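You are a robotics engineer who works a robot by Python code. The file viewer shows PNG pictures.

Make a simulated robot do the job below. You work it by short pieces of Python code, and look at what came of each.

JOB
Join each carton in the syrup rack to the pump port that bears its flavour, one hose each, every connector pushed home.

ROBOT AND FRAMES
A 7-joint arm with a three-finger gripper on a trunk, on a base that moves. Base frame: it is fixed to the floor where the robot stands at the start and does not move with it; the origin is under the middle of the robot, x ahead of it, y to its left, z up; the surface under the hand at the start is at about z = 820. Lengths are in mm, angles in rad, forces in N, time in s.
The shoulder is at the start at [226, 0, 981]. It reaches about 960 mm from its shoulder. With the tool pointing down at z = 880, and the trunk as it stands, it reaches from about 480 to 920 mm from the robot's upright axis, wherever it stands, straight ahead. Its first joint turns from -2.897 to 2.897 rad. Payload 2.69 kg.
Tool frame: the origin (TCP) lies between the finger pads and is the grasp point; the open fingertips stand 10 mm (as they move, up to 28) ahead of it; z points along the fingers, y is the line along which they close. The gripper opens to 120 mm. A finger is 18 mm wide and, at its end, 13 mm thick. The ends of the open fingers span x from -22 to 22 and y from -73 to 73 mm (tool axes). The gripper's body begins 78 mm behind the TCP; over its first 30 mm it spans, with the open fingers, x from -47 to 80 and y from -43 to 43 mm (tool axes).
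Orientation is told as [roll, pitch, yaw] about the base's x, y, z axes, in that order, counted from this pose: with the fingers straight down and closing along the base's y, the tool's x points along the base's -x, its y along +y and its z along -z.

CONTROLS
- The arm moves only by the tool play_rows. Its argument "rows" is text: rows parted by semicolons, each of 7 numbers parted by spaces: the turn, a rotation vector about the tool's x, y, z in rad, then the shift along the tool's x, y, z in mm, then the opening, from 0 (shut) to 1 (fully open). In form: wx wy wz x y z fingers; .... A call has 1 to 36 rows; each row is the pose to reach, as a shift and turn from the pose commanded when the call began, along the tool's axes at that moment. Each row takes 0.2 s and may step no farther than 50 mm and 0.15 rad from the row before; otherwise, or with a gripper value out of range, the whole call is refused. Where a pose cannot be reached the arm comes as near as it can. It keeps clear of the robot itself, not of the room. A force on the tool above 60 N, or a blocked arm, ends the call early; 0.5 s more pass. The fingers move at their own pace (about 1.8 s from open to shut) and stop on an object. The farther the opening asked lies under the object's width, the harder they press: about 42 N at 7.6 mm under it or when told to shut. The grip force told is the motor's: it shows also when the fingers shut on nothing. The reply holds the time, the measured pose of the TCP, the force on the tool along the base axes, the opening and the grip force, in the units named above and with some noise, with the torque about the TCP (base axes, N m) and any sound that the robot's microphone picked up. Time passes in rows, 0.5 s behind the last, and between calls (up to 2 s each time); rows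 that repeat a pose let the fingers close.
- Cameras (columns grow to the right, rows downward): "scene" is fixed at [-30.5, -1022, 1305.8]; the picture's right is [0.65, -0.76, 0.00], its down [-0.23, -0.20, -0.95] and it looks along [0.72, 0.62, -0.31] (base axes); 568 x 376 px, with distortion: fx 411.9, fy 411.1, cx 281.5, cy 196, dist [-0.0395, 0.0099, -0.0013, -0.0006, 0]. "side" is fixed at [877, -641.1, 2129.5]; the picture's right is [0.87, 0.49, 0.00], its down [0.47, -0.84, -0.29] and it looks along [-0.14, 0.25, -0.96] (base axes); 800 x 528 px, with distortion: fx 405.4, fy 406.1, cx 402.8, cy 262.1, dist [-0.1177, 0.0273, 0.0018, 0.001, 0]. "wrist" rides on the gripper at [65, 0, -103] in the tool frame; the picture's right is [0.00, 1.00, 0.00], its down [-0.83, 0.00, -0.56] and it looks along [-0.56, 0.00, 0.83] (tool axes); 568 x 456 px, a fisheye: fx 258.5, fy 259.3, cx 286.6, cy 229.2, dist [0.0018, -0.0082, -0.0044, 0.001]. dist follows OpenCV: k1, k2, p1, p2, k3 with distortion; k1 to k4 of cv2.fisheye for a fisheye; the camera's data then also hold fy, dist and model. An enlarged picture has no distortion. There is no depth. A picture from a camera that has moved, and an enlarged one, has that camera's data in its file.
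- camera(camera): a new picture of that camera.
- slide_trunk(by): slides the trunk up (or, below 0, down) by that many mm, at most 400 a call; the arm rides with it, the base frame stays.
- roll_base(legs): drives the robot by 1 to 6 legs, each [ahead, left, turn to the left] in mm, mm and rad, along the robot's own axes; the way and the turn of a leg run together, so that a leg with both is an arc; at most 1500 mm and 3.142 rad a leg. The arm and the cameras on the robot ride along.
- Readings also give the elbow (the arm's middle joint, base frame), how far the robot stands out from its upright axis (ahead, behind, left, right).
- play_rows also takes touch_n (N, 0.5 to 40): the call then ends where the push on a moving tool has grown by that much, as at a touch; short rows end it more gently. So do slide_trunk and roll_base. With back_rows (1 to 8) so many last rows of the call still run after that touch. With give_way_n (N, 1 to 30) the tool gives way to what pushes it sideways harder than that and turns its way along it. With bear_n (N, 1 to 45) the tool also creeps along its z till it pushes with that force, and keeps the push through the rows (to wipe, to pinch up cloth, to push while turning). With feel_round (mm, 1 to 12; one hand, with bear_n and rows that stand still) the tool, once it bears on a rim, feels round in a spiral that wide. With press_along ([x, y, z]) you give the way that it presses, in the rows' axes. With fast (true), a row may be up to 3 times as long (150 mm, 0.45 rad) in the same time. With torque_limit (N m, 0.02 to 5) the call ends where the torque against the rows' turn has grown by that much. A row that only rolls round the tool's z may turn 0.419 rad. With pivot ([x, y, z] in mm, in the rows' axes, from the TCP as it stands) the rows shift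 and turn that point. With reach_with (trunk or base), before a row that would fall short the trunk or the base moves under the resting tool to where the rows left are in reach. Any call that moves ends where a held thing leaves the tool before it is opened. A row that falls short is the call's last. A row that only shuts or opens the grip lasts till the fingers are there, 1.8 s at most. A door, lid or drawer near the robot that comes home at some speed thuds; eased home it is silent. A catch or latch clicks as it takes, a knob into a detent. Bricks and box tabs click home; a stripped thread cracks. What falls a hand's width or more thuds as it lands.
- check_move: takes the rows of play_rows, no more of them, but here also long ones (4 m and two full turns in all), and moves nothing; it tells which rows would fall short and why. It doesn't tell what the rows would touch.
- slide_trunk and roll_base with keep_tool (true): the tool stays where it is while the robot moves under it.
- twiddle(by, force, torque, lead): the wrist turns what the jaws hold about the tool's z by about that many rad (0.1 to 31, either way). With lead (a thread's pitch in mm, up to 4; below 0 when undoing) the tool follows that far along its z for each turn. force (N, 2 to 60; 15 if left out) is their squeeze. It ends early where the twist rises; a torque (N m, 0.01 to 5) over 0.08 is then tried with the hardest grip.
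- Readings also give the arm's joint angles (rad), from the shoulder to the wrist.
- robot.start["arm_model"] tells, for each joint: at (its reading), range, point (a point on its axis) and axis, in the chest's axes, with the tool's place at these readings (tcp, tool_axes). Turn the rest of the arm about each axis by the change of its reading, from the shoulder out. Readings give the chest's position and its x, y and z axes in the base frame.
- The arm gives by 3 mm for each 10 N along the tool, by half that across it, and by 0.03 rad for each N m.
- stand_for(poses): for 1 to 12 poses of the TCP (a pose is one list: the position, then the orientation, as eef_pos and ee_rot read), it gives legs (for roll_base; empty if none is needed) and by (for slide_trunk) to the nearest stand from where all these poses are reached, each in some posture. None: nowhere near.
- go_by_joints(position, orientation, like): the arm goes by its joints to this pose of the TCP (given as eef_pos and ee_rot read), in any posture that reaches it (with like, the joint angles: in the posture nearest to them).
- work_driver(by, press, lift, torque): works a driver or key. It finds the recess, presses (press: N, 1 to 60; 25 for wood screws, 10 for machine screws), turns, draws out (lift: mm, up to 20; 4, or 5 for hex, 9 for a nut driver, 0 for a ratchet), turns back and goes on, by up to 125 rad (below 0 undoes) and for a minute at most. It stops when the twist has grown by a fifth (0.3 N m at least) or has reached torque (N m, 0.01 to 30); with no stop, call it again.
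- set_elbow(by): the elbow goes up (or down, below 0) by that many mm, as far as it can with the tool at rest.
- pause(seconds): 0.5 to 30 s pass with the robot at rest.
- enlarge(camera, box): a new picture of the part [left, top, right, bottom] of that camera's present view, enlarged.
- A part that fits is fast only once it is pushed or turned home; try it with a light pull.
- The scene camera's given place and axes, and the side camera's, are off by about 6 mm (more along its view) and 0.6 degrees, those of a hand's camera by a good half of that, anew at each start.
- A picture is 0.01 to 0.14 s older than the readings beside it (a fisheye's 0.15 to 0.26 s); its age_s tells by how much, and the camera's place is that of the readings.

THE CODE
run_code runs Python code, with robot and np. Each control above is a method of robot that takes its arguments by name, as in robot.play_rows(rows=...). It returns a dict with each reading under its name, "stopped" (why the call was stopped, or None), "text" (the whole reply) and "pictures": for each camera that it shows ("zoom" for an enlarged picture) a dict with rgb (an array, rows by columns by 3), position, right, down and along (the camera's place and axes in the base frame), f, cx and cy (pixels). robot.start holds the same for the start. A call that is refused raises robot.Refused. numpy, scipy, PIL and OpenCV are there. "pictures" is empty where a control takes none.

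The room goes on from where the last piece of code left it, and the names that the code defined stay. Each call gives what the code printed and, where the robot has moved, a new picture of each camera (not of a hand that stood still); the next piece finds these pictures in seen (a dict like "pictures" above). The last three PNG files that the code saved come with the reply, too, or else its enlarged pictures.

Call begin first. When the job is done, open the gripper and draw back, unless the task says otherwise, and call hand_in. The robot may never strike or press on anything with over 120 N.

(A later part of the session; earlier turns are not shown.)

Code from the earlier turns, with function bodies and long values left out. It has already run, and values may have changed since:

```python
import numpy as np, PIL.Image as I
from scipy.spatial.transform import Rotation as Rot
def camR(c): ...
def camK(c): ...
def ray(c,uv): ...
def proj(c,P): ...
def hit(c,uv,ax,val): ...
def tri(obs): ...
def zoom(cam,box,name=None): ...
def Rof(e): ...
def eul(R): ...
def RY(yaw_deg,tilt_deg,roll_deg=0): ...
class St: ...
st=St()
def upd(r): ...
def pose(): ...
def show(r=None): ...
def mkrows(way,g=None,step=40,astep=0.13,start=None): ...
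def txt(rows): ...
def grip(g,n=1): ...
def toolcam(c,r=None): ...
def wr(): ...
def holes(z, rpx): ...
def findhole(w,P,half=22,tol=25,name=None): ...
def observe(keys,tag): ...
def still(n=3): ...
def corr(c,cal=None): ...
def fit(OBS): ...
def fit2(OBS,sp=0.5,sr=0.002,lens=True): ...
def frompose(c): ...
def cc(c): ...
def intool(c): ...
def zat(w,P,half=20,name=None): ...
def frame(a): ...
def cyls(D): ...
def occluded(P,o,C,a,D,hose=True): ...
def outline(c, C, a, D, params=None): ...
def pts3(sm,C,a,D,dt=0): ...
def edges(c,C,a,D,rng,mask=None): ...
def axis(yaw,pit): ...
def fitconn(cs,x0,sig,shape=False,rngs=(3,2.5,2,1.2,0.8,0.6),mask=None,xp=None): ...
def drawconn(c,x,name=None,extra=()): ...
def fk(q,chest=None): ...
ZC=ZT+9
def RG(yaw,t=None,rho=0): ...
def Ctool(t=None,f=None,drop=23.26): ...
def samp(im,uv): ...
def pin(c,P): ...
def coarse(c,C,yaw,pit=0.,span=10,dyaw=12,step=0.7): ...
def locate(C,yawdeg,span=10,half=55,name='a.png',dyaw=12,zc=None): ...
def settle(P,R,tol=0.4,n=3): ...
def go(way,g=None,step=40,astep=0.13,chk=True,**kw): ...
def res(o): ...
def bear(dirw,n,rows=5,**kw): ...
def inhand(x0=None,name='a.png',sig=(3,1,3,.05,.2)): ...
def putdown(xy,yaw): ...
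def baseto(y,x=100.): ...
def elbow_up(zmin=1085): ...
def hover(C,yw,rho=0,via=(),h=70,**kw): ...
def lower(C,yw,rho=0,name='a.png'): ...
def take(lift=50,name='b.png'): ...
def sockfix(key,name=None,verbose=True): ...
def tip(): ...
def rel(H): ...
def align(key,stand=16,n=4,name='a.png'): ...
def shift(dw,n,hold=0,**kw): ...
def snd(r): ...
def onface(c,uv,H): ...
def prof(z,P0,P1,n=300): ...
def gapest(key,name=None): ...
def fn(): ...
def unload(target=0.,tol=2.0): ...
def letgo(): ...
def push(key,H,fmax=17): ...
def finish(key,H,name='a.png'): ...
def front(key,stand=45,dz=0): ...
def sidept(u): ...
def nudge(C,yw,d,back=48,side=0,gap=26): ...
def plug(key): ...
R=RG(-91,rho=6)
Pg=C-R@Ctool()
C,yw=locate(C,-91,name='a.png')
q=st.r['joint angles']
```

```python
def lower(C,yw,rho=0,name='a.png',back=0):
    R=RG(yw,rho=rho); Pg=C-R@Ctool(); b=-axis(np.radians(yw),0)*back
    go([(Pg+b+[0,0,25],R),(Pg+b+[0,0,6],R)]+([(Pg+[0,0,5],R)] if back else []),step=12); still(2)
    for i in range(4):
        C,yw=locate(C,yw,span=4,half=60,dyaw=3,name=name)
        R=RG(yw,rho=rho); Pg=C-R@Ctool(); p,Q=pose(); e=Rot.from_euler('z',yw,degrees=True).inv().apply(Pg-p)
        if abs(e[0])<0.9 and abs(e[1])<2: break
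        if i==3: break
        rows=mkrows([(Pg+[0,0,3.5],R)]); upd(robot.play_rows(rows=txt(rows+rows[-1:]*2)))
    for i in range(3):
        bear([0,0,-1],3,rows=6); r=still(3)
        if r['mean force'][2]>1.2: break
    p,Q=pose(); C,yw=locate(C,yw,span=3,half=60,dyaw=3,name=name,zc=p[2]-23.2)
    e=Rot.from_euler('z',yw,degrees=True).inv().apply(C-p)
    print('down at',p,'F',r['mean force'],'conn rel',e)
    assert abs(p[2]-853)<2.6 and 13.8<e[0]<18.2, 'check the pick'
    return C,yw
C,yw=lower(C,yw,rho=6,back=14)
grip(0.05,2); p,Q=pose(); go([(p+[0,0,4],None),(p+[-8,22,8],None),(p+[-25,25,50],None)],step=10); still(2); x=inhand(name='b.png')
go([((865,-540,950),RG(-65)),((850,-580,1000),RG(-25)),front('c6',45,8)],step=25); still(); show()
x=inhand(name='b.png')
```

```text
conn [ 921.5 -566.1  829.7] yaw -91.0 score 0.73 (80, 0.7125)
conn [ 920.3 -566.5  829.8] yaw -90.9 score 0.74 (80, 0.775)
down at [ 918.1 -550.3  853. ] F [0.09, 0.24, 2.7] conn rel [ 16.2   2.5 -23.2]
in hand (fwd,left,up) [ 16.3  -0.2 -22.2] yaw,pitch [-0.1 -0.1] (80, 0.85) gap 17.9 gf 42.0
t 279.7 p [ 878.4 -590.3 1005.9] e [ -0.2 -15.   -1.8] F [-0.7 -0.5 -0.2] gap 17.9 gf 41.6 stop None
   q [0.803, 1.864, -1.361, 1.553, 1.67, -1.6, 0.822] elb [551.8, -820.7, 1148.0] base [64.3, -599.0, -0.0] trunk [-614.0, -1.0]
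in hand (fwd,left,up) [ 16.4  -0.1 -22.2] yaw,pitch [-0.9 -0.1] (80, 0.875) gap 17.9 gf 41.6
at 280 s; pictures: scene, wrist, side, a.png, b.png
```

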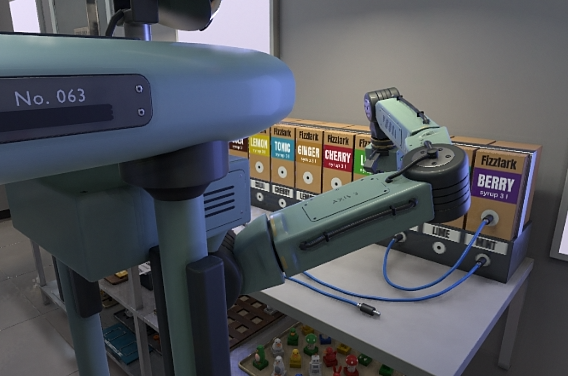

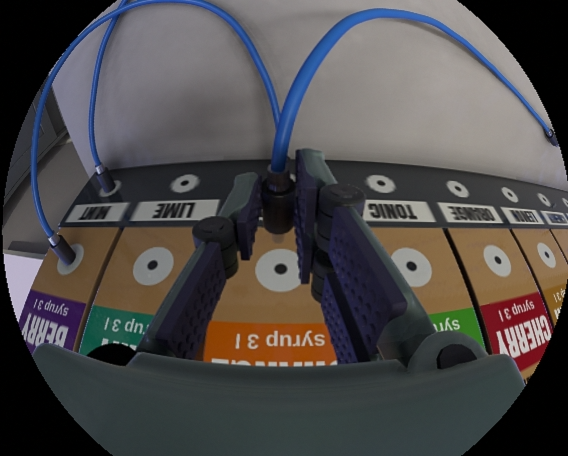

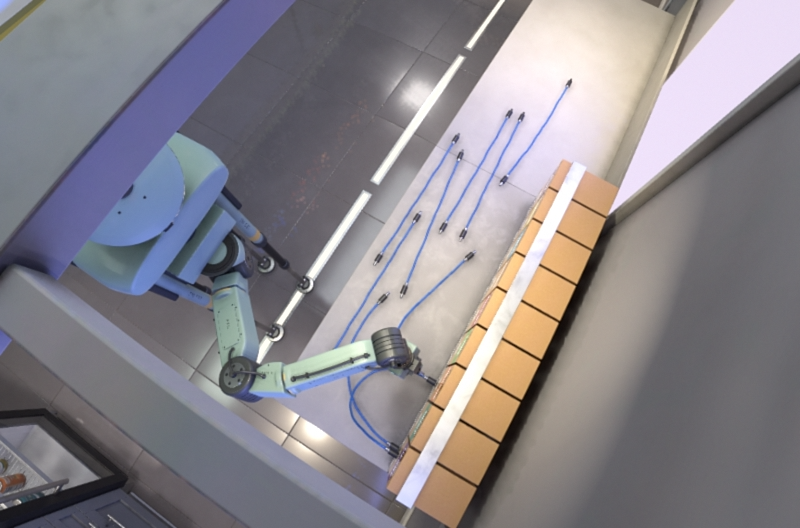

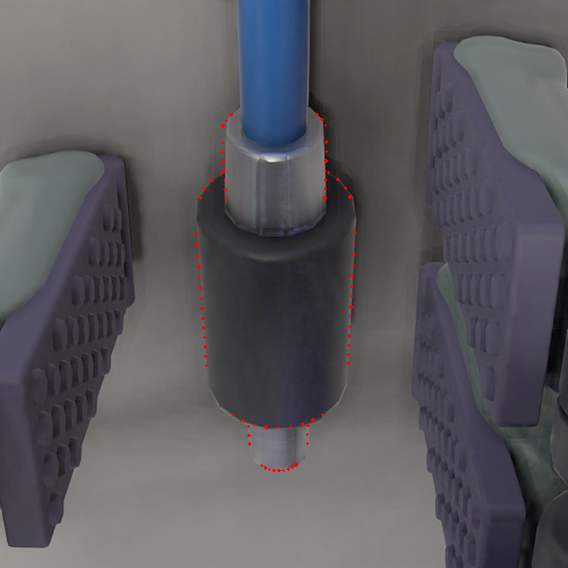

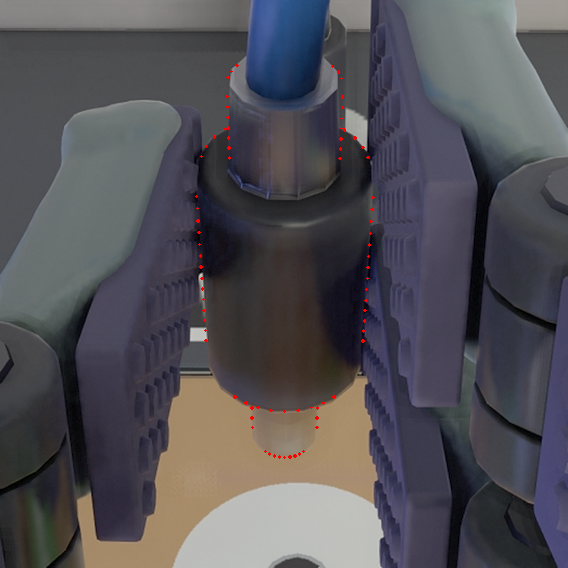

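```python
plug('c6')
```

```text
seen ['p4', 'p5', 'c5', 'c6', 'p7', 'c7'] offset [ 0.3 -0.3 -0.2] res 2.9
 tip rel (in,left,up) [-45.8  -0.7   7.8] e [ -0.2 -15.   -1.8]
 seen ['p4', 'p5', 'c5', 'c6', 'p7', 'c7'] offset [ 2.1 -0.8 -0.4] res 2.4
 tip rel (in,left,up) [-15.9   0.4   0.2] e [ -0.1 -15.1  -1.3]
 first push [ 8.7  0.8 -0.2] [-3.5, 0.73, -2.06] []
   [ 9.5  0.5 -0.8] [-10.57, 0.75, -2.28] [0.04, 0.36, 0.01] [] (4.9, 8.5)
   [ 9.7  0.8 -1.3] [-12.42, -0.04, -1.48] [-0.02, 0.35, -0.02] [] (4.4, 8.5)
   [12.5  0.  -1.1] [-10.11, 0.29, -2.75] [0.02, 0.31, 0.01] ['heard: snap'] (1.8, 8.5)
   [14.1  1.1 -0.9] [-10.27, -0.7, -2.11] [-0.01, 0.31, -0.01] [] (0.3, 8.5)
   [14.3  1.1 -0.9] [-12.9, -0.46, -3.05] [-0.01, 0.33, -0.07] [] (0.1, 8.5)
   [14.3  1.2 -1. ] [-17.82, -0.03, -3.21] [-0.05, 0.41, -0.08] [] (0.1, 8.5)
home True
 pull 3.3 gap (0.3, 8.4) (0.2, 8.4) [-0.31, 0.09, -2.1]
t 297.9 p [ 889.  -589.5 1063.2] e [ -0.1 -19.9  -1.3] F [-0.1  0.9 -0.5] gap 34.2 gf 0.0 stop None
   q [0.796, 1.934, -1.302, 1.496, 1.674, -1.607, 0.784] elb [547.8, -811.6, 1175.0] base [64.3, -599.0, -0.0] trunk [-614.0, -1.0]
at 298 s; pictures: scene, wrist, side, b.png, c.png, a.png
```

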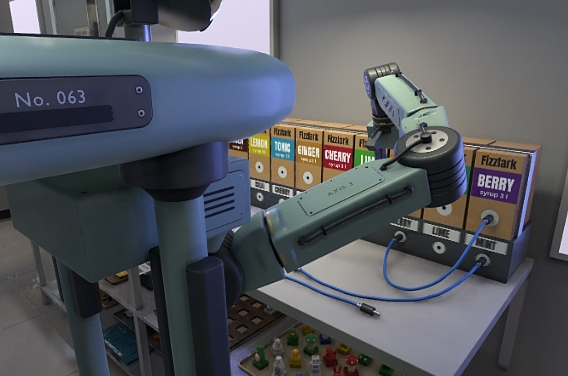

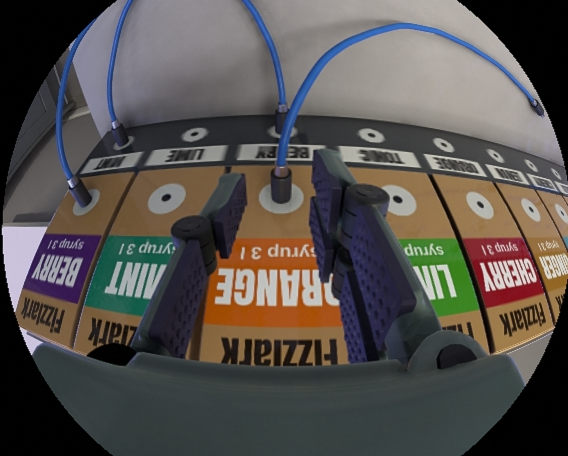

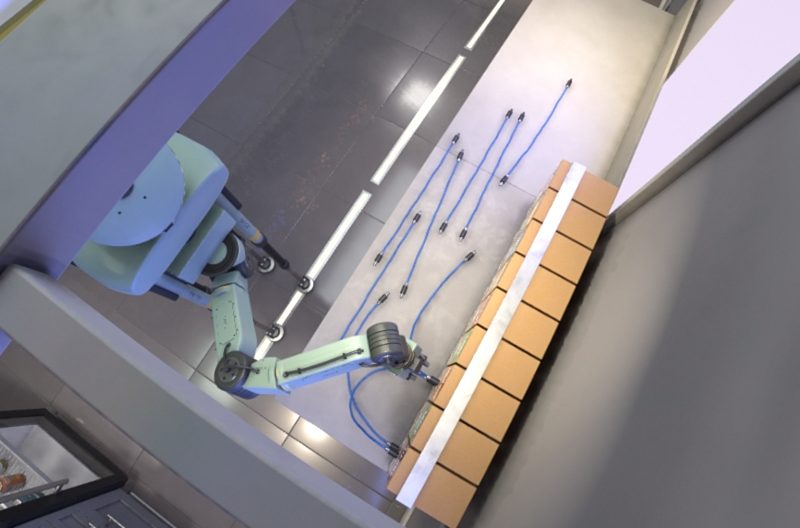

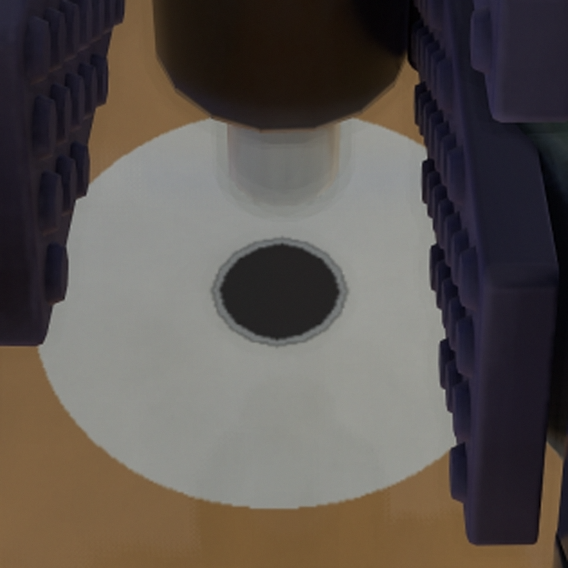

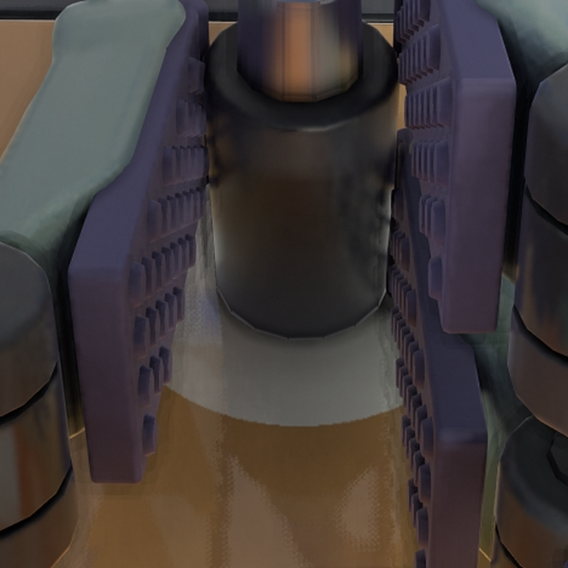

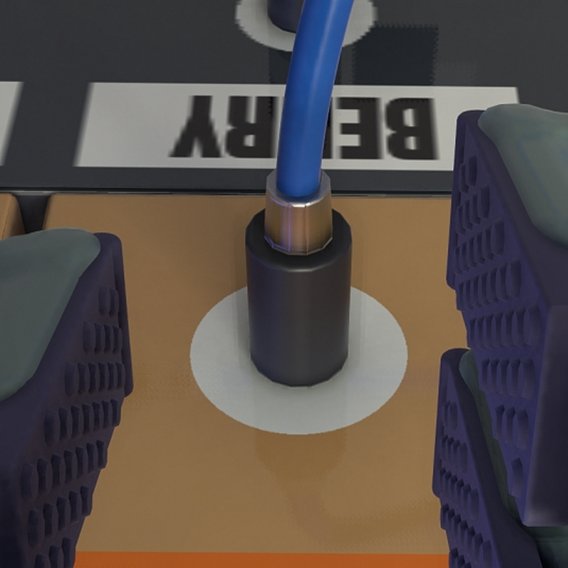

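```python
def sideconn(u_back,u_c):
    A=sidept(u_back);B=sidept(u_c); return B,np.degrees(np.arctan2(*(B-A)[[1,0]]))
C,yw=sideconn((461,264),(470,256.5)); print(C,yw)
go([((830,-480,1060),RG(10))]); baseto(-350,70)
C,yw=hover(C,yw,via=[((850,-220,1000),RG(45))],name='c.png',span=13,dyaw=18); show()
```

```text
[ 879.1 -169.   829.7] 68.99572207006048
conn [ 880.4 -168.1  829.7] yaw 69.8 score 0.88 (88, 0.8636363636363636)
t 306.3 p [ 873.1 -182.7  924.9] e [  0.3 -15.1  69.1] F [ 0.1 -0.3  0. ] gap 34.2 gf 0.0 stop None
   q [0.574, 1.815, -1.536, 1.48, 1.892, -1.375, -0.291] elb [607.1, -504.4, 1123.6] base [68.5, -344.6, -0.001] trunk [-614.0, -1.0]
at 306 s; pictures: scene, wrist, side, c.png
```

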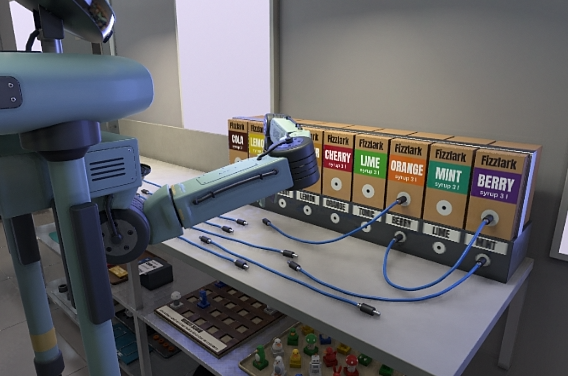

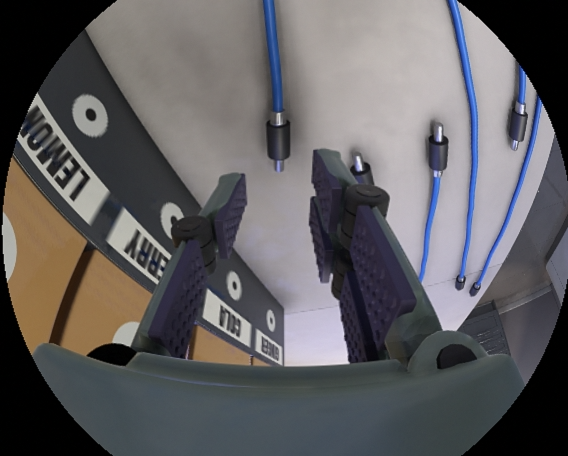

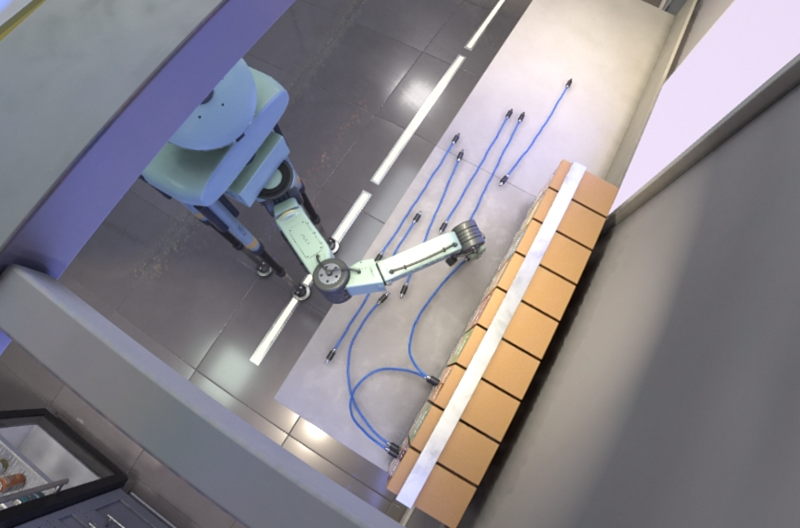

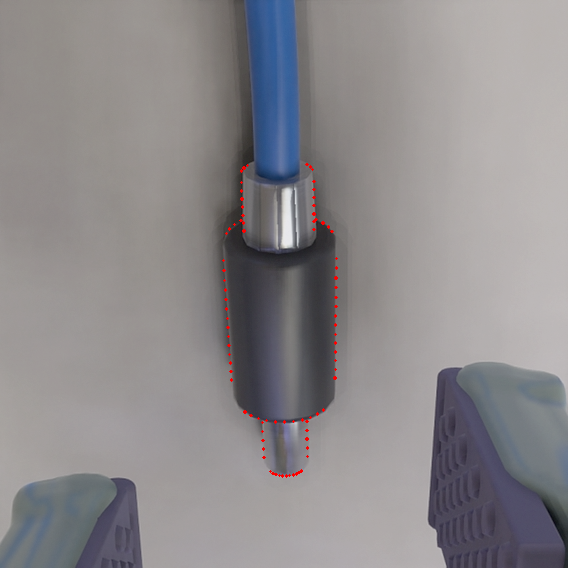

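```python
def take(lift=50,name='b.png',d=(0,0,0)):
    grip(0.05,2); p,Q=pose(); d=np.array(d,float); go([(p+[0,0,10],None),(p+[0,0,lift]+d,None)],step=15); still(2)
    x=inhand(name=name); assert st.r['finger_gap']>16.5; return x
C,yw=lower(C,yw); x=take()
go([((872,-270,915),RG(45)),((878,-340,908),RG(15)),front('p4',38,8)],step=25); still()
x=inhand(name='b.png')
plug('p4')
```

```text
conn [ 880.3 -167.1  829.7] yaw 69.7 score 0.81 (80, 0.9625)
conn [ 880.1 -168.8  829.5] yaw 69.7 score 0.82 (80, 0.925)
down at [ 874.7 -183.1  852.7] F [0.06, 0.0, 3.49] conn rel [ 15.3  -0.1 -23.2]
in hand (fwd,left,up) [ 15.8  -0.1 -23.1] yaw,pitch [ 0.7 -0.3] (80, 0.8875) gap 18.1 gf 41.8
in hand (fwd,left,up) [ 17.3  -0.1 -24.9] yaw,pitch [1.  4.1] (80, 0.875) gap 18.1 gf 41.6
 seen ['p3', 'p4', 'p5'] offset [-0.1  0.5 -0.4] res 1.0
 tip rel (in,left,up) [-35.2   0.2   8.6] e [  0.2 -15.1  -1.4]
 seen ['p3', 'p4', 'p5'] offset [ 0.1  1.  -0.4] res 2.2
 tip rel (in,left,up) [-16.6   0.5  -0.2] e [ -0.1 -14.8  -1.3]
 first push [ 7.6  0.3 -0.8] [-2.87, -0.44, 0.5] []
   [12.7 -0.5  0.6] [-8.63, -0.69, 0.95] [-0.05, 0.17, -0.01] [] (4.5, 7.9)
   [12.2 -0.  -0.1] [-10.71, -0.48, 0.98] [0.04, 0.22, -0.06] [] (3.9, 8.0)
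   [14.8  0.5  0.6] [-10.51, 0.03, 0.71] [-0.02, 0.2, -0.03] [] (2.1, 8.0)
   [16.3  0.2  0. ] [-9.77, 0.16, 0.05] [-0.03, 0.2, -0.04] ['heard: snap'] (0.7, 8.0)
   [17.  -0.  -0.6] [-11.31, 1.34, 0.65] [0.0, 0.24, 0.0] [] (-0.8, 8.0)
   [17.   0.  -0.7] [-15.61, 0.61, 0.87] [0.05, 0.3, -0.08] [] (-0.8, 8.0)
home True
 pull 4.7 gap (-0.7, 7.9) (-0.7, 7.9) [0.18, 0.18, -1.75]
t 337.1 p [ 896.4 -370.1  953.4] e [ -0.1 -20.2  -1.4] F [-0.5  0.3 -0.1] gap 33.5 gf 0.0 stop None
   q [0.913, 1.915, -1.532, 1.663, 1.662, -1.33, 0.813] elb [529.7, -593.5, 1162.0] base [68.5, -344.6, -0.001] trunk [-614.0, -1.0]
at 337 s; pictures: scene, wrist, side, b.png, c.png, a.png
```

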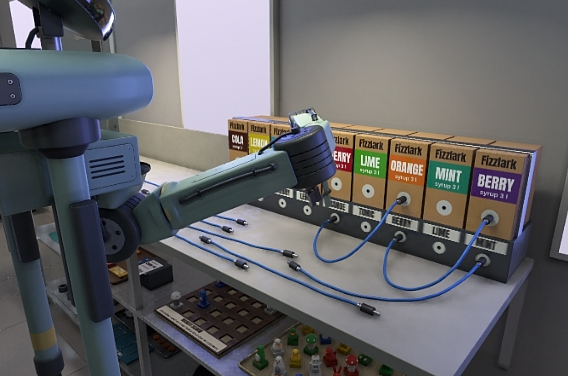

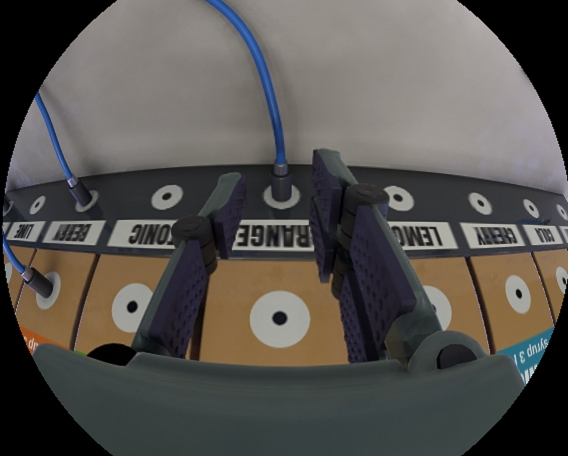

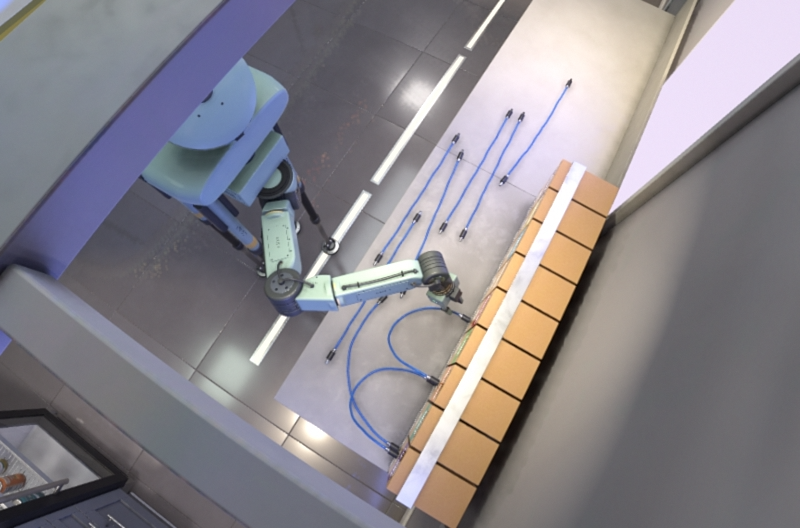

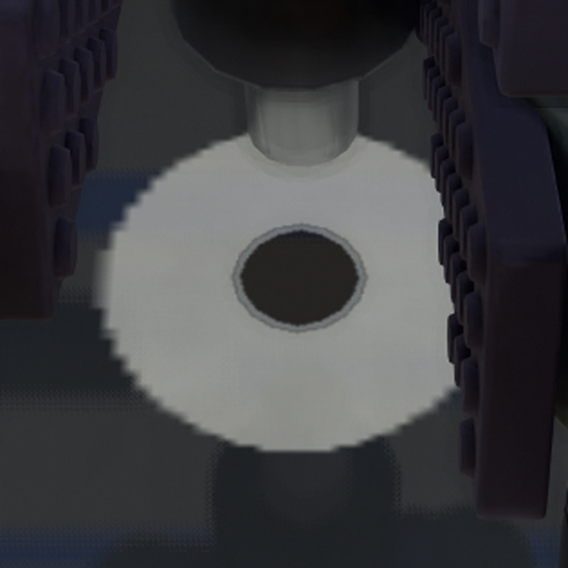

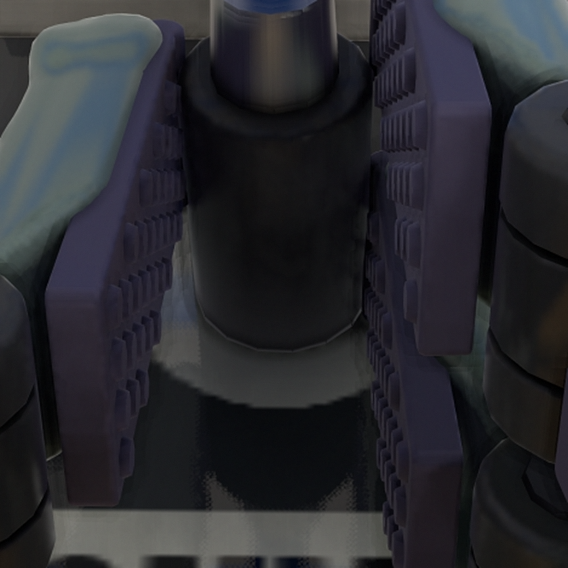

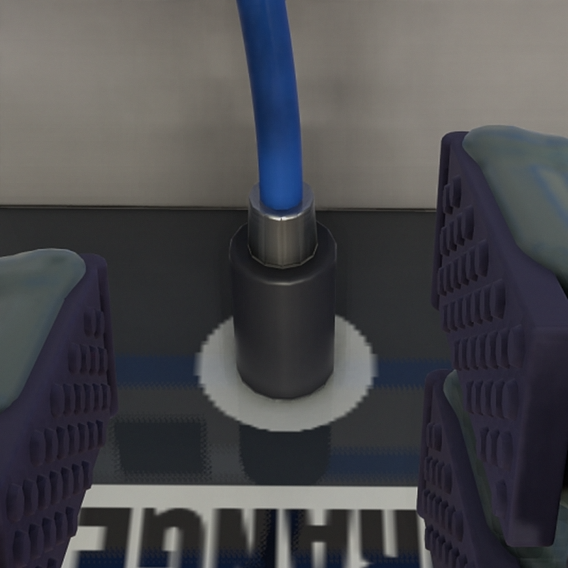

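```python
inhand.__defaults__=(None,'a.png',(2,1,0.8,.05,.02))
C,yw=sideconn((467,226),(463,234)); print(C,yw)
baseto(-200,70)
C,yw=hover(C,yw,via=[((840,-180,1000),RG(-45))],name='c.png',span=13,dyaw=18); show()
```

```text
[ 822.2 -108.1  829.7] -88.127564125436
conn [ 824.6 -109.7  829.7] yaw -87.3 score 0.92 (87, 0.8160919540229885)
t 343.0 p [822.3 -92.8 924.5] e [ -0.2 -15.1 -87.9] F [ 0.5 -0.1  0.3] gap 33.5 gf 0.1 stop None
   q [0.483, 1.937, -1.653, 1.553, 1.803, -1.724, 2.574] elb [611.7, -322.7, 1164.3] base [72.7, -200.0, 0.003] trunk [-615.0, -2.0]
at 343 s; pictures: scene, wrist, side, c.png
```

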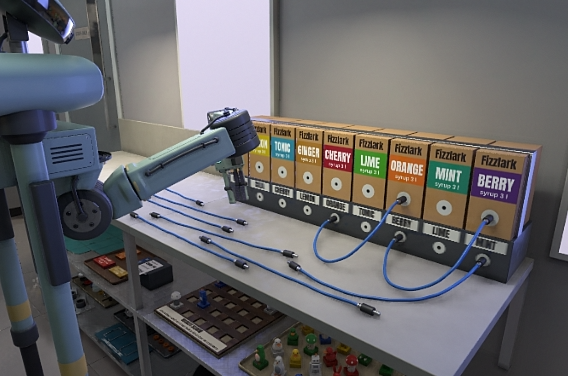

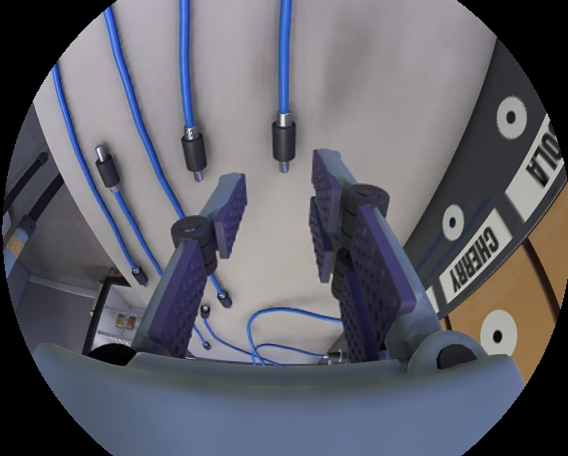

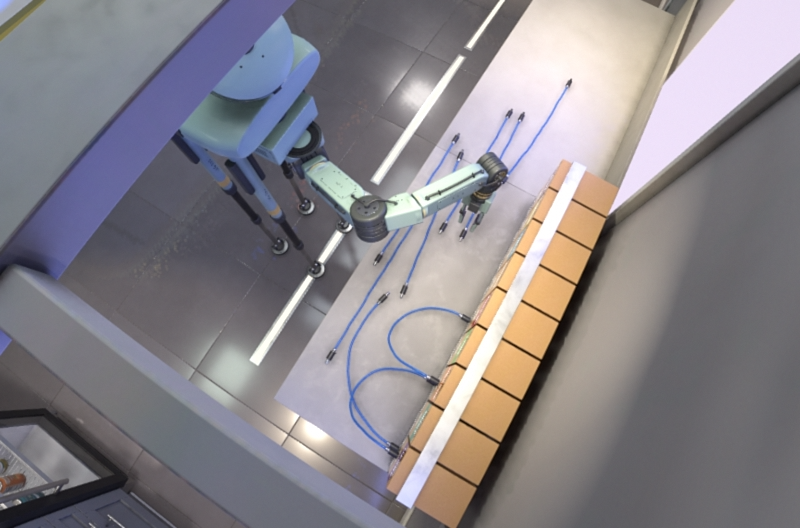

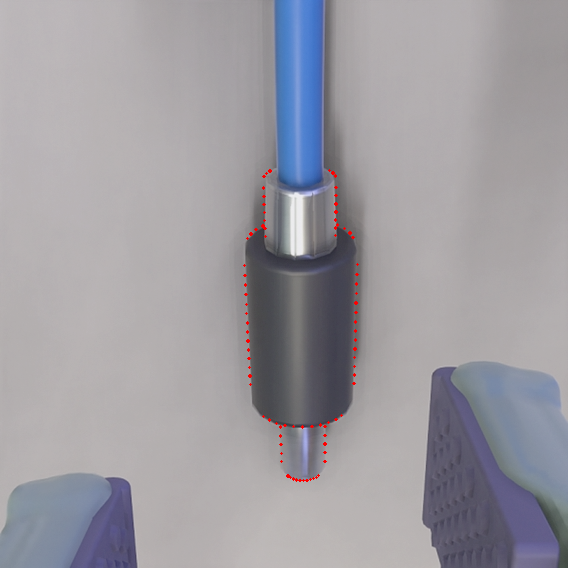

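```python
C,yw=lower(C,yw); x=take()
go([((880,-200,950),RG(-85)),((885,-340,1000),RG(-70)),((880,-372,1006),RG(-30)),front('c4',35,8)],step=25); still()
x=inhand(name='b.png')
plug('c4')
```

```text
conn [ 824.8 -107.9  829.7] yaw -87.6 score 0.88 (80, 0.85)
conn [ 823.2 -109.7  828.8] yaw -87.6 score 0.88 (80, 0.9375)
down at [823.  -94.2 852. ] F [-0.12, -0.4, 3.06] conn rel [ 15.4  -0.4 -23.2]
in hand (fwd,left,up) [ 16.2  -0.2 -23.3] yaw,pitch [ 0.1 -0.2] (80, 0.875) gap 17.9 gf 41.7
in hand (fwd,left,up) [ 16.2  -0.2 -23.4] yaw,pitch [-0.5 -0.2] (79, 0.9240506329113924) gap 17.9 gf 42.2
 seen ['p2', 'p3', 'c3', 'c4', 'p5', 'c5'] offset [ 0.3  0.2 -1.2] res 2.0
 tip rel (in,left,up) [-33.9  -0.4   8.4] e [  0.1 -15.1  -1.4]
 seen ['p2', 'p3', 'c3', 'c4', 'p5', 'c5'] offset [ 0.8  0.3 -0.7] res 2.2
 tip rel (in,left,up) [-16.7   0.1  -0.6] e [  0.1 -15.1  -1.4]
 seen ['p2', 'p3', 'c3', 'c4', 'p5', 'c5'] offset [-0.5  0.5 -0.9] res 2.3
 tip rel (in,left,up) [-15.5   0.1   0.1] e [  0.1 -15.1  -1.4]
 first push [ 8.9  0.5 -0.2] [-3.18, 1.03, -2.24] []
   [11.2 -0.6  0.3] [-8.13, 2.37, -2.92] [0.05, 0.24, 0.05] [] (5.3, 8.5)
   [11.6 -0.7  0.3] [-9.42, 2.61, -2.6] [0.09, 0.3, 0.1] [] (4.9, 8.5)
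   [11.9 -0.3  0. ] [-12.79, 3.07, -2.5] [0.09, 0.4, 0.1] [] (4.0, 8.6)
   [15.7 -0.9  0.2] [-10.07, 2.13, -1.9] [0.1, 0.26, 0.06] ['heard: snap'] (1.4, 8.5)
   [15.9 -0.2 -1. ] [-10.57, 1.87, -1.7] [0.05, 0.26, 0.05] [] (0.3, 8.5)
   [15.9 -0.1 -1. ] [-15.11, 2.7, -2.63] [0.08, 0.34, 0.11] [] (0.1, 8.6)
home True
 pull 3.0 gap (0.2, 8.4) (0.2, 8.4) [1.78, 1.9, -2.63]
t 381.7 p [ 895.2 -370.  1064.7] e [ -0.2 -19.7  -1.5] F [-0.2  0.5  0. ] gap 33.5 gf 0.0 stop None
   q [1.051, 1.913, -1.307, 1.375, 1.723, -1.573, 0.424] elb [495.3, -474.9, 1164.9] base [72.7, -200.0, 0.003] trunk [-615.0, -2.0]
at 382 s; pictures: scene, wrist, side, b.png, c.png, a.png
```

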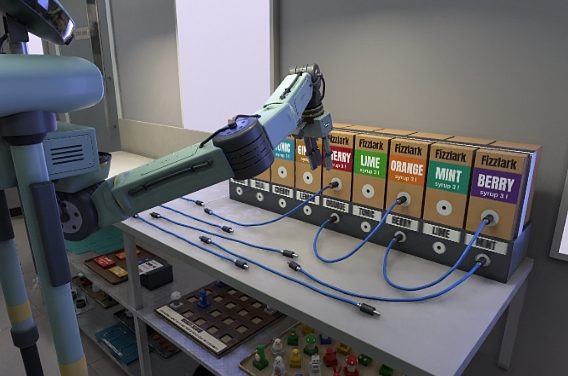

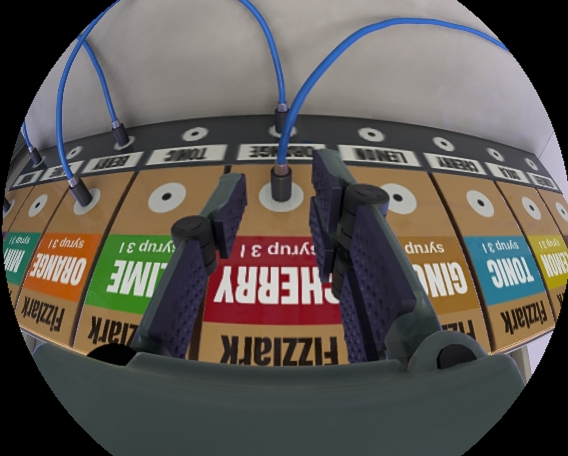

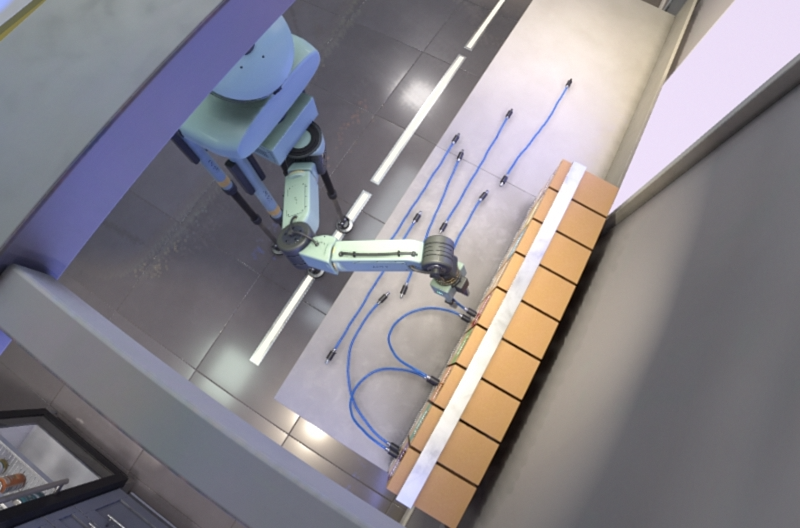

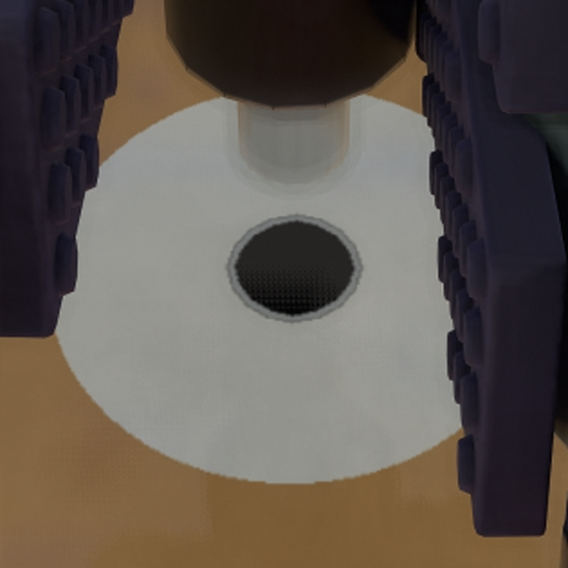

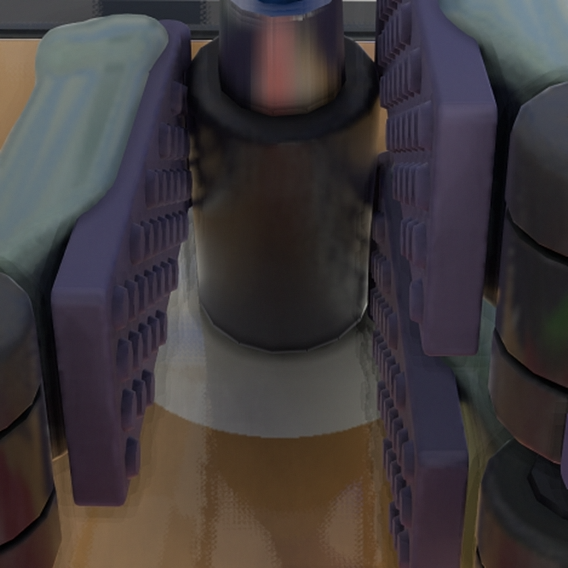

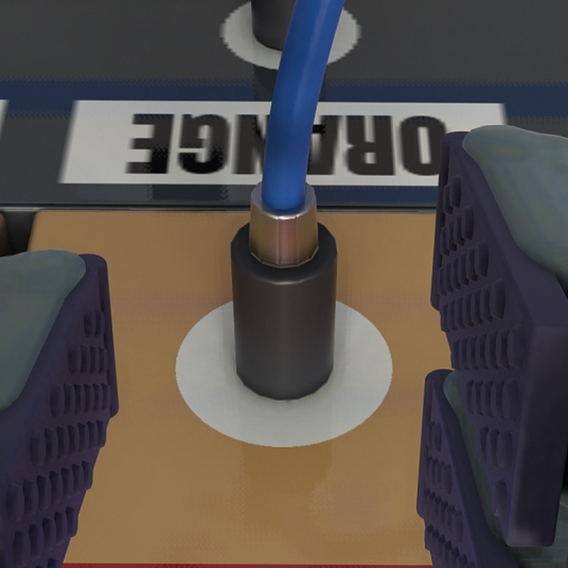

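```python
C,yw=sideconn((479,205),(484,196)); print(C,yw)
C,yw=hover(C,yw,via=[((840,-250,1060),RG(20)),((825,-30,1020),RG(70))],name='c.png',span=13,dyaw=18); show()
C,yw=lower(C,yw); x=take()
go([((850,-40,915),RG(55)),((878,-120,908),RG(20)),front('p2',36,8)],step=25); still()
x=inhand(name='b.png')
```

```text
[823.2  58.1 829.7] 89.48654536325424
conn [823.4  56.2 829.7] yaw 79.7 score 0.90 (88, 0.8977272727272727)
t 385.6 p [824.8  42.9 923.3] e [ -0.2 -15.   89.6] F [ 0.  -0.5  1.3] gap 33.5 gf 0.0 stop None
   q [0.438, 1.688, -1.398, 1.525, 1.794, -1.51, -0.449] elb [636.7, -318.7, 1085.1] base [72.7, -200.0, 0.003] trunk [-615.0, -2.0]
conn [823.1  57.7 829.7] yaw 79.9 score 0.88 (80, 0.9625)
conn [823.1  56.7 829.7] yaw 80.0 score 0.88 (80, 0.75)
conn [822.   55.4 829.8] yaw 80.0 score 0.90 (80, 0.8375)
down at [819.2  41.1 853. ] F [0.56, 0.08, 2.66] conn rel [ 14.6  -0.3 -23.2]
in hand (fwd,left,up) [ 15.2  -0.1 -23.4] yaw,pitch [ 0.3 -0.3] (80, 0.8625) gap 17.9 gf 42.2
in hand (fwd,left,up) [ 15.2  -0.1 -23.5] yaw,pitch [ 0.7 -0.1] (80, 0.85) gap 17.9 gf 41.8
at 398 s; pictures: scene, wrist, side, c.png, a.png, b.png
```

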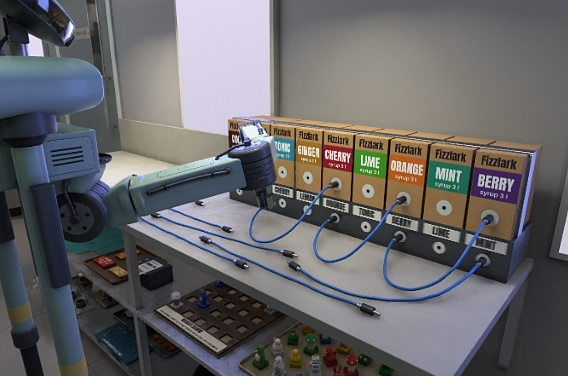

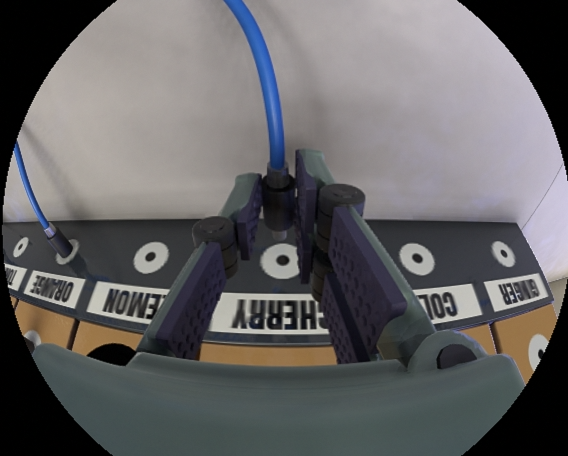

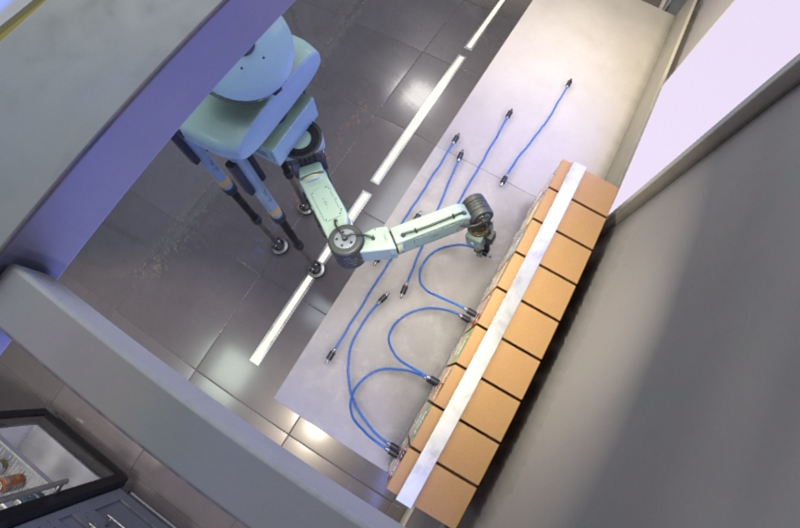

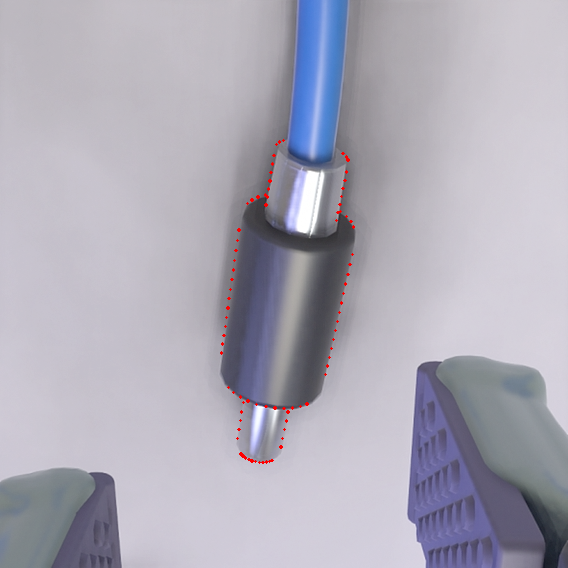

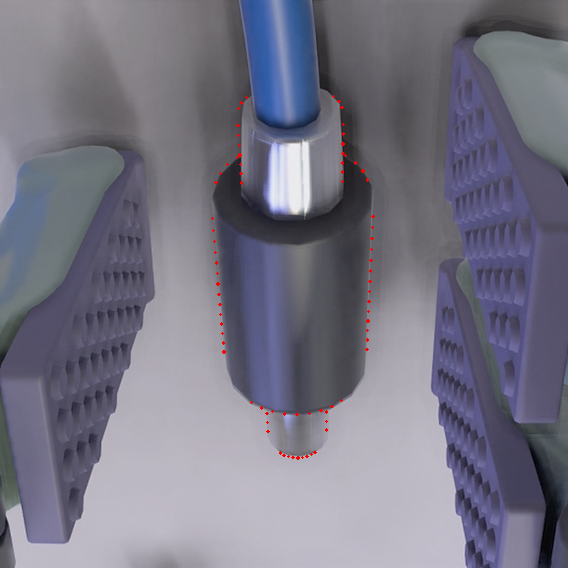

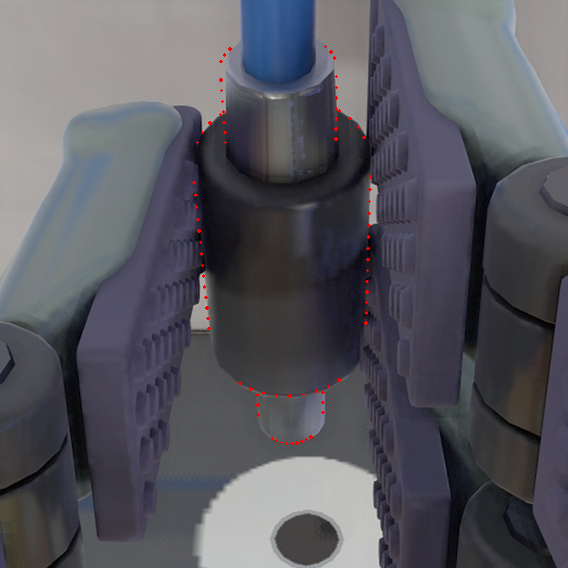

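```python
plug('p2')
```

```text
seen ['p1', 'p2', 'p3'] offset [-1.3  1.5 -0.6] res 1.2
 tip rel (in,left,up) [-36.9  -1.6   7.9] e [ -0.3 -14.8  -1.7]
 seen ['p1', 'p2', 'p3'] offset [ 0.1  0.8 -0.1] res 0.8
 tip rel (in,left,up) [-15.7  -0.5  -0.5] e [  0.1 -15.1  -1.4]
 seen ['p1', 'p2', 'p3'] offset [-1.9  1.1 -0.5] res 0.7
 tip rel (in,left,up) [-15.8   0.1   0.9] e [  0.1 -15.2  -1.5]
 seen ['p1', 'p2', 'p3'] offset [-1.2 -0.9 -1.2] res 0.7
 tip rel (in,left,up) [-16.4   0.7  -0.5] e [ -0.2 -14.7  -2. ]
 first push [8.9 1.8 0.2] [-3.29, -0.51, -1.37] []
   [10.9  1.4  0.4] [-9.59, -1.24, 0.0] [-0.03, 0.22, -0.04] [] (4.6, 8.6)
   [12.   1.6 -0.3] [-12.6, -0.89, -1.47] [-0.06, 0.35, -0.09] [] (3.5, 8.6)
   [14.3  1.4 -0.5] [-10.38, -0.78, -0.16] [0.0, 0.24, -0.02] [] (1.4, 8.6)
   [15.   1.9  0.5] [-12.36, -2.42, 0.65] [-0.03, 0.24, -0.03] ['heard: snap'] (0.4, 8.6)
   [15.1  2.   0.5] [-15.18, -2.66, -0.67] [-0.1, 0.3, -0.04] [] (0.4, 8.6)
home True
 pull 3.1 gap (0.6, 8.5) (0.4, 8.5) [-0.26, -0.22, -2.38]
t 417.1 p [ 901.7 -150.6  954.2] e [  0.  -20.   -1.4] F [-1.1 -0.2  0. ] gap 33.8 gf 0.1 stop None
   q [0.749, 1.838, -1.464, 1.63, 1.566, -1.45, 0.939] elb [575.0, -410.0, 1132.6] base [72.7, -200.0, 0.003] trunk [-611.0, 3.0]
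at 417 s; pictures: scene, wrist, side, b.png, c.png, a.png
```

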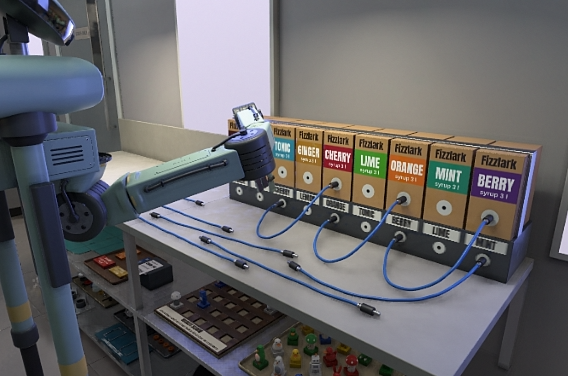

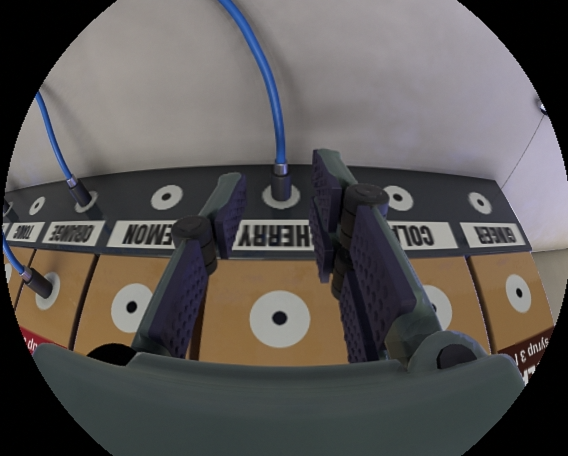

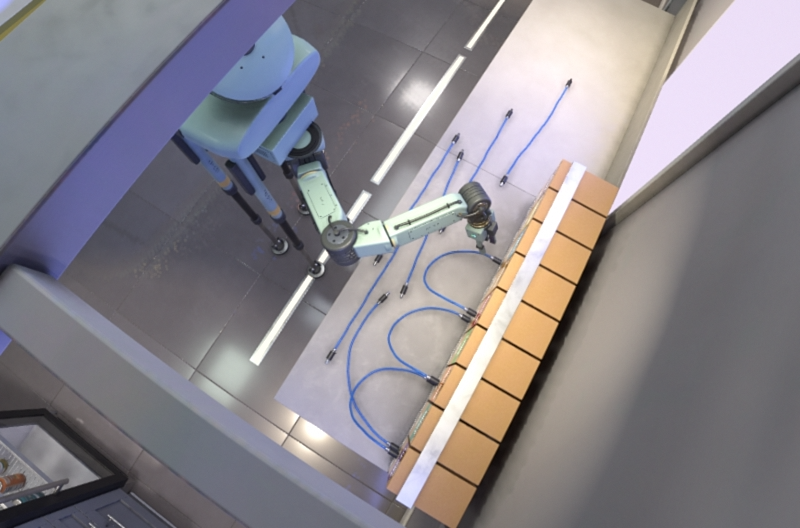

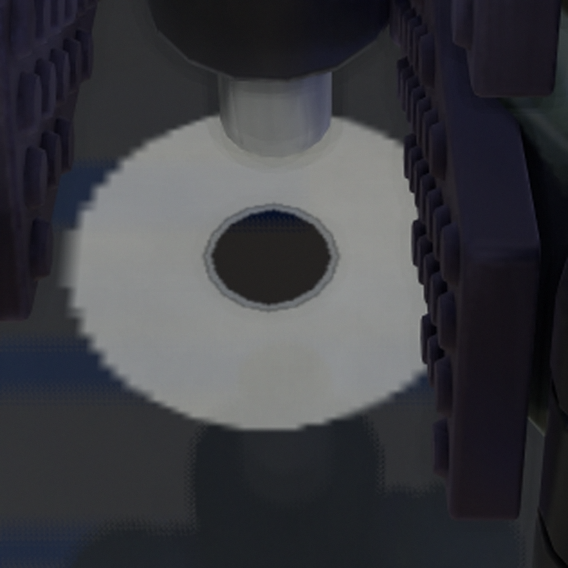

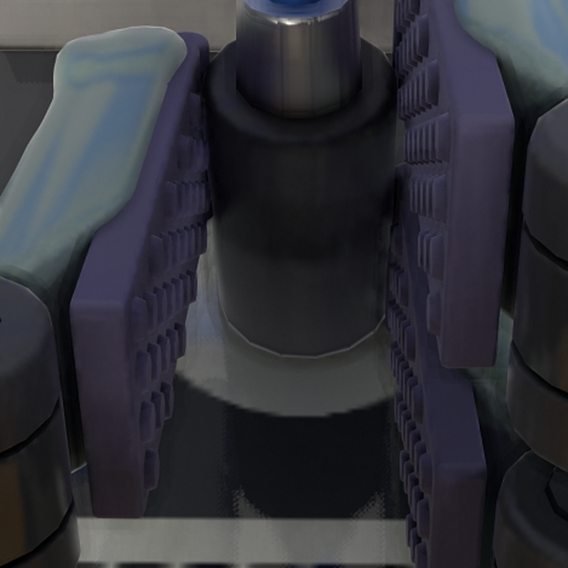

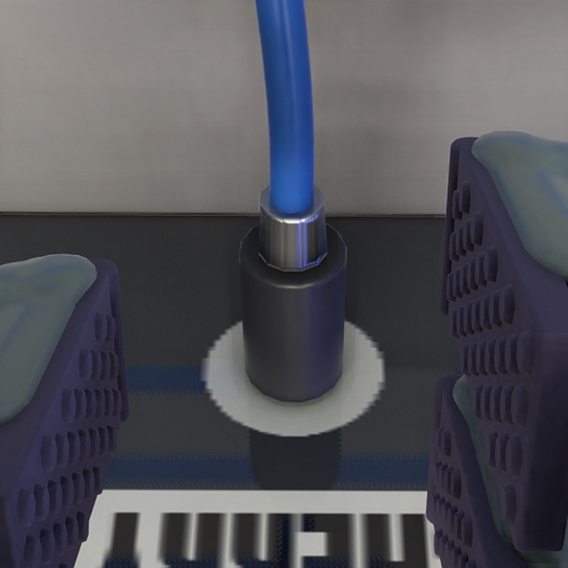

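```python
C,yw=sideconn((406.5,282),(403.5,291)); print(C,yw)
go([((840,-170,1050),RG(-10))]); baseto(-330,70)
C,yw=hover(C,yw,via=[((750,-350,1030),RG(-75))],name='c.png',span=13,dyaw=18); show()
C,yw=lower(C,yw); x=take()
go([((765,-450,935),RG(-55)),((820,-480,930),RG(-20)),((868,-481,915),RG(-5)),front('p5',32,8)],step=20); still()
x=inhand(name='b.png')
```

```text
[ 741.  -382.   829.7] -78.93083056967055
conn [ 742.9 -379.1  829.7] yaw -83.4 score 0.91 (87, 0.9540229885057471)
t 423.8 p [ 741.2 -365.   923.2] e [ -0.1 -14.9 -78.9] F [0.5 0.2 0.2] gap 33.8 gf 0.0 stop None
   q [0.988, 1.96, -1.503, 1.99, 1.775, -1.662, 2.374] elb [504.1, -588.6, 1174.2] base [68.0, -332.1, -0.001] trunk [-612.0, 2.0]
conn [ 742.1 -378.9  829.7] yaw -83.4 score 0.83 (80, 0.6)
conn [ 741.  -380.4  829.7] yaw -83.5 score 0.86 (80, 0.9375)
conn [ 741.6 -379.9  829.7] yaw -83.5 score 0.85 (80, 0.9125)
conn [ 740.7 -379.8  831.6] yaw -83.3 score 0.86 (80, 0.75)
down at [ 738.7 -364.9  854.8] F [-0.11, -0.56, 2.59] conn rel [ 15.    0.2 -23.2]
in hand (fwd,left,up) [ 16.   -0.2 -23.3] yaw,pitch [ 0.  -0.3] (80, 0.8625) gap 17.8 gf 41.4
in hand (fwd,left,up) [ 16.   -0.2 -23.5] yaw,pitch [-0.1 -0.1] (80, 0.8625) gap 17.8 gf 42.5
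at 437 s; pictures: scene, wrist, side, c.png, a.png, b.png
```

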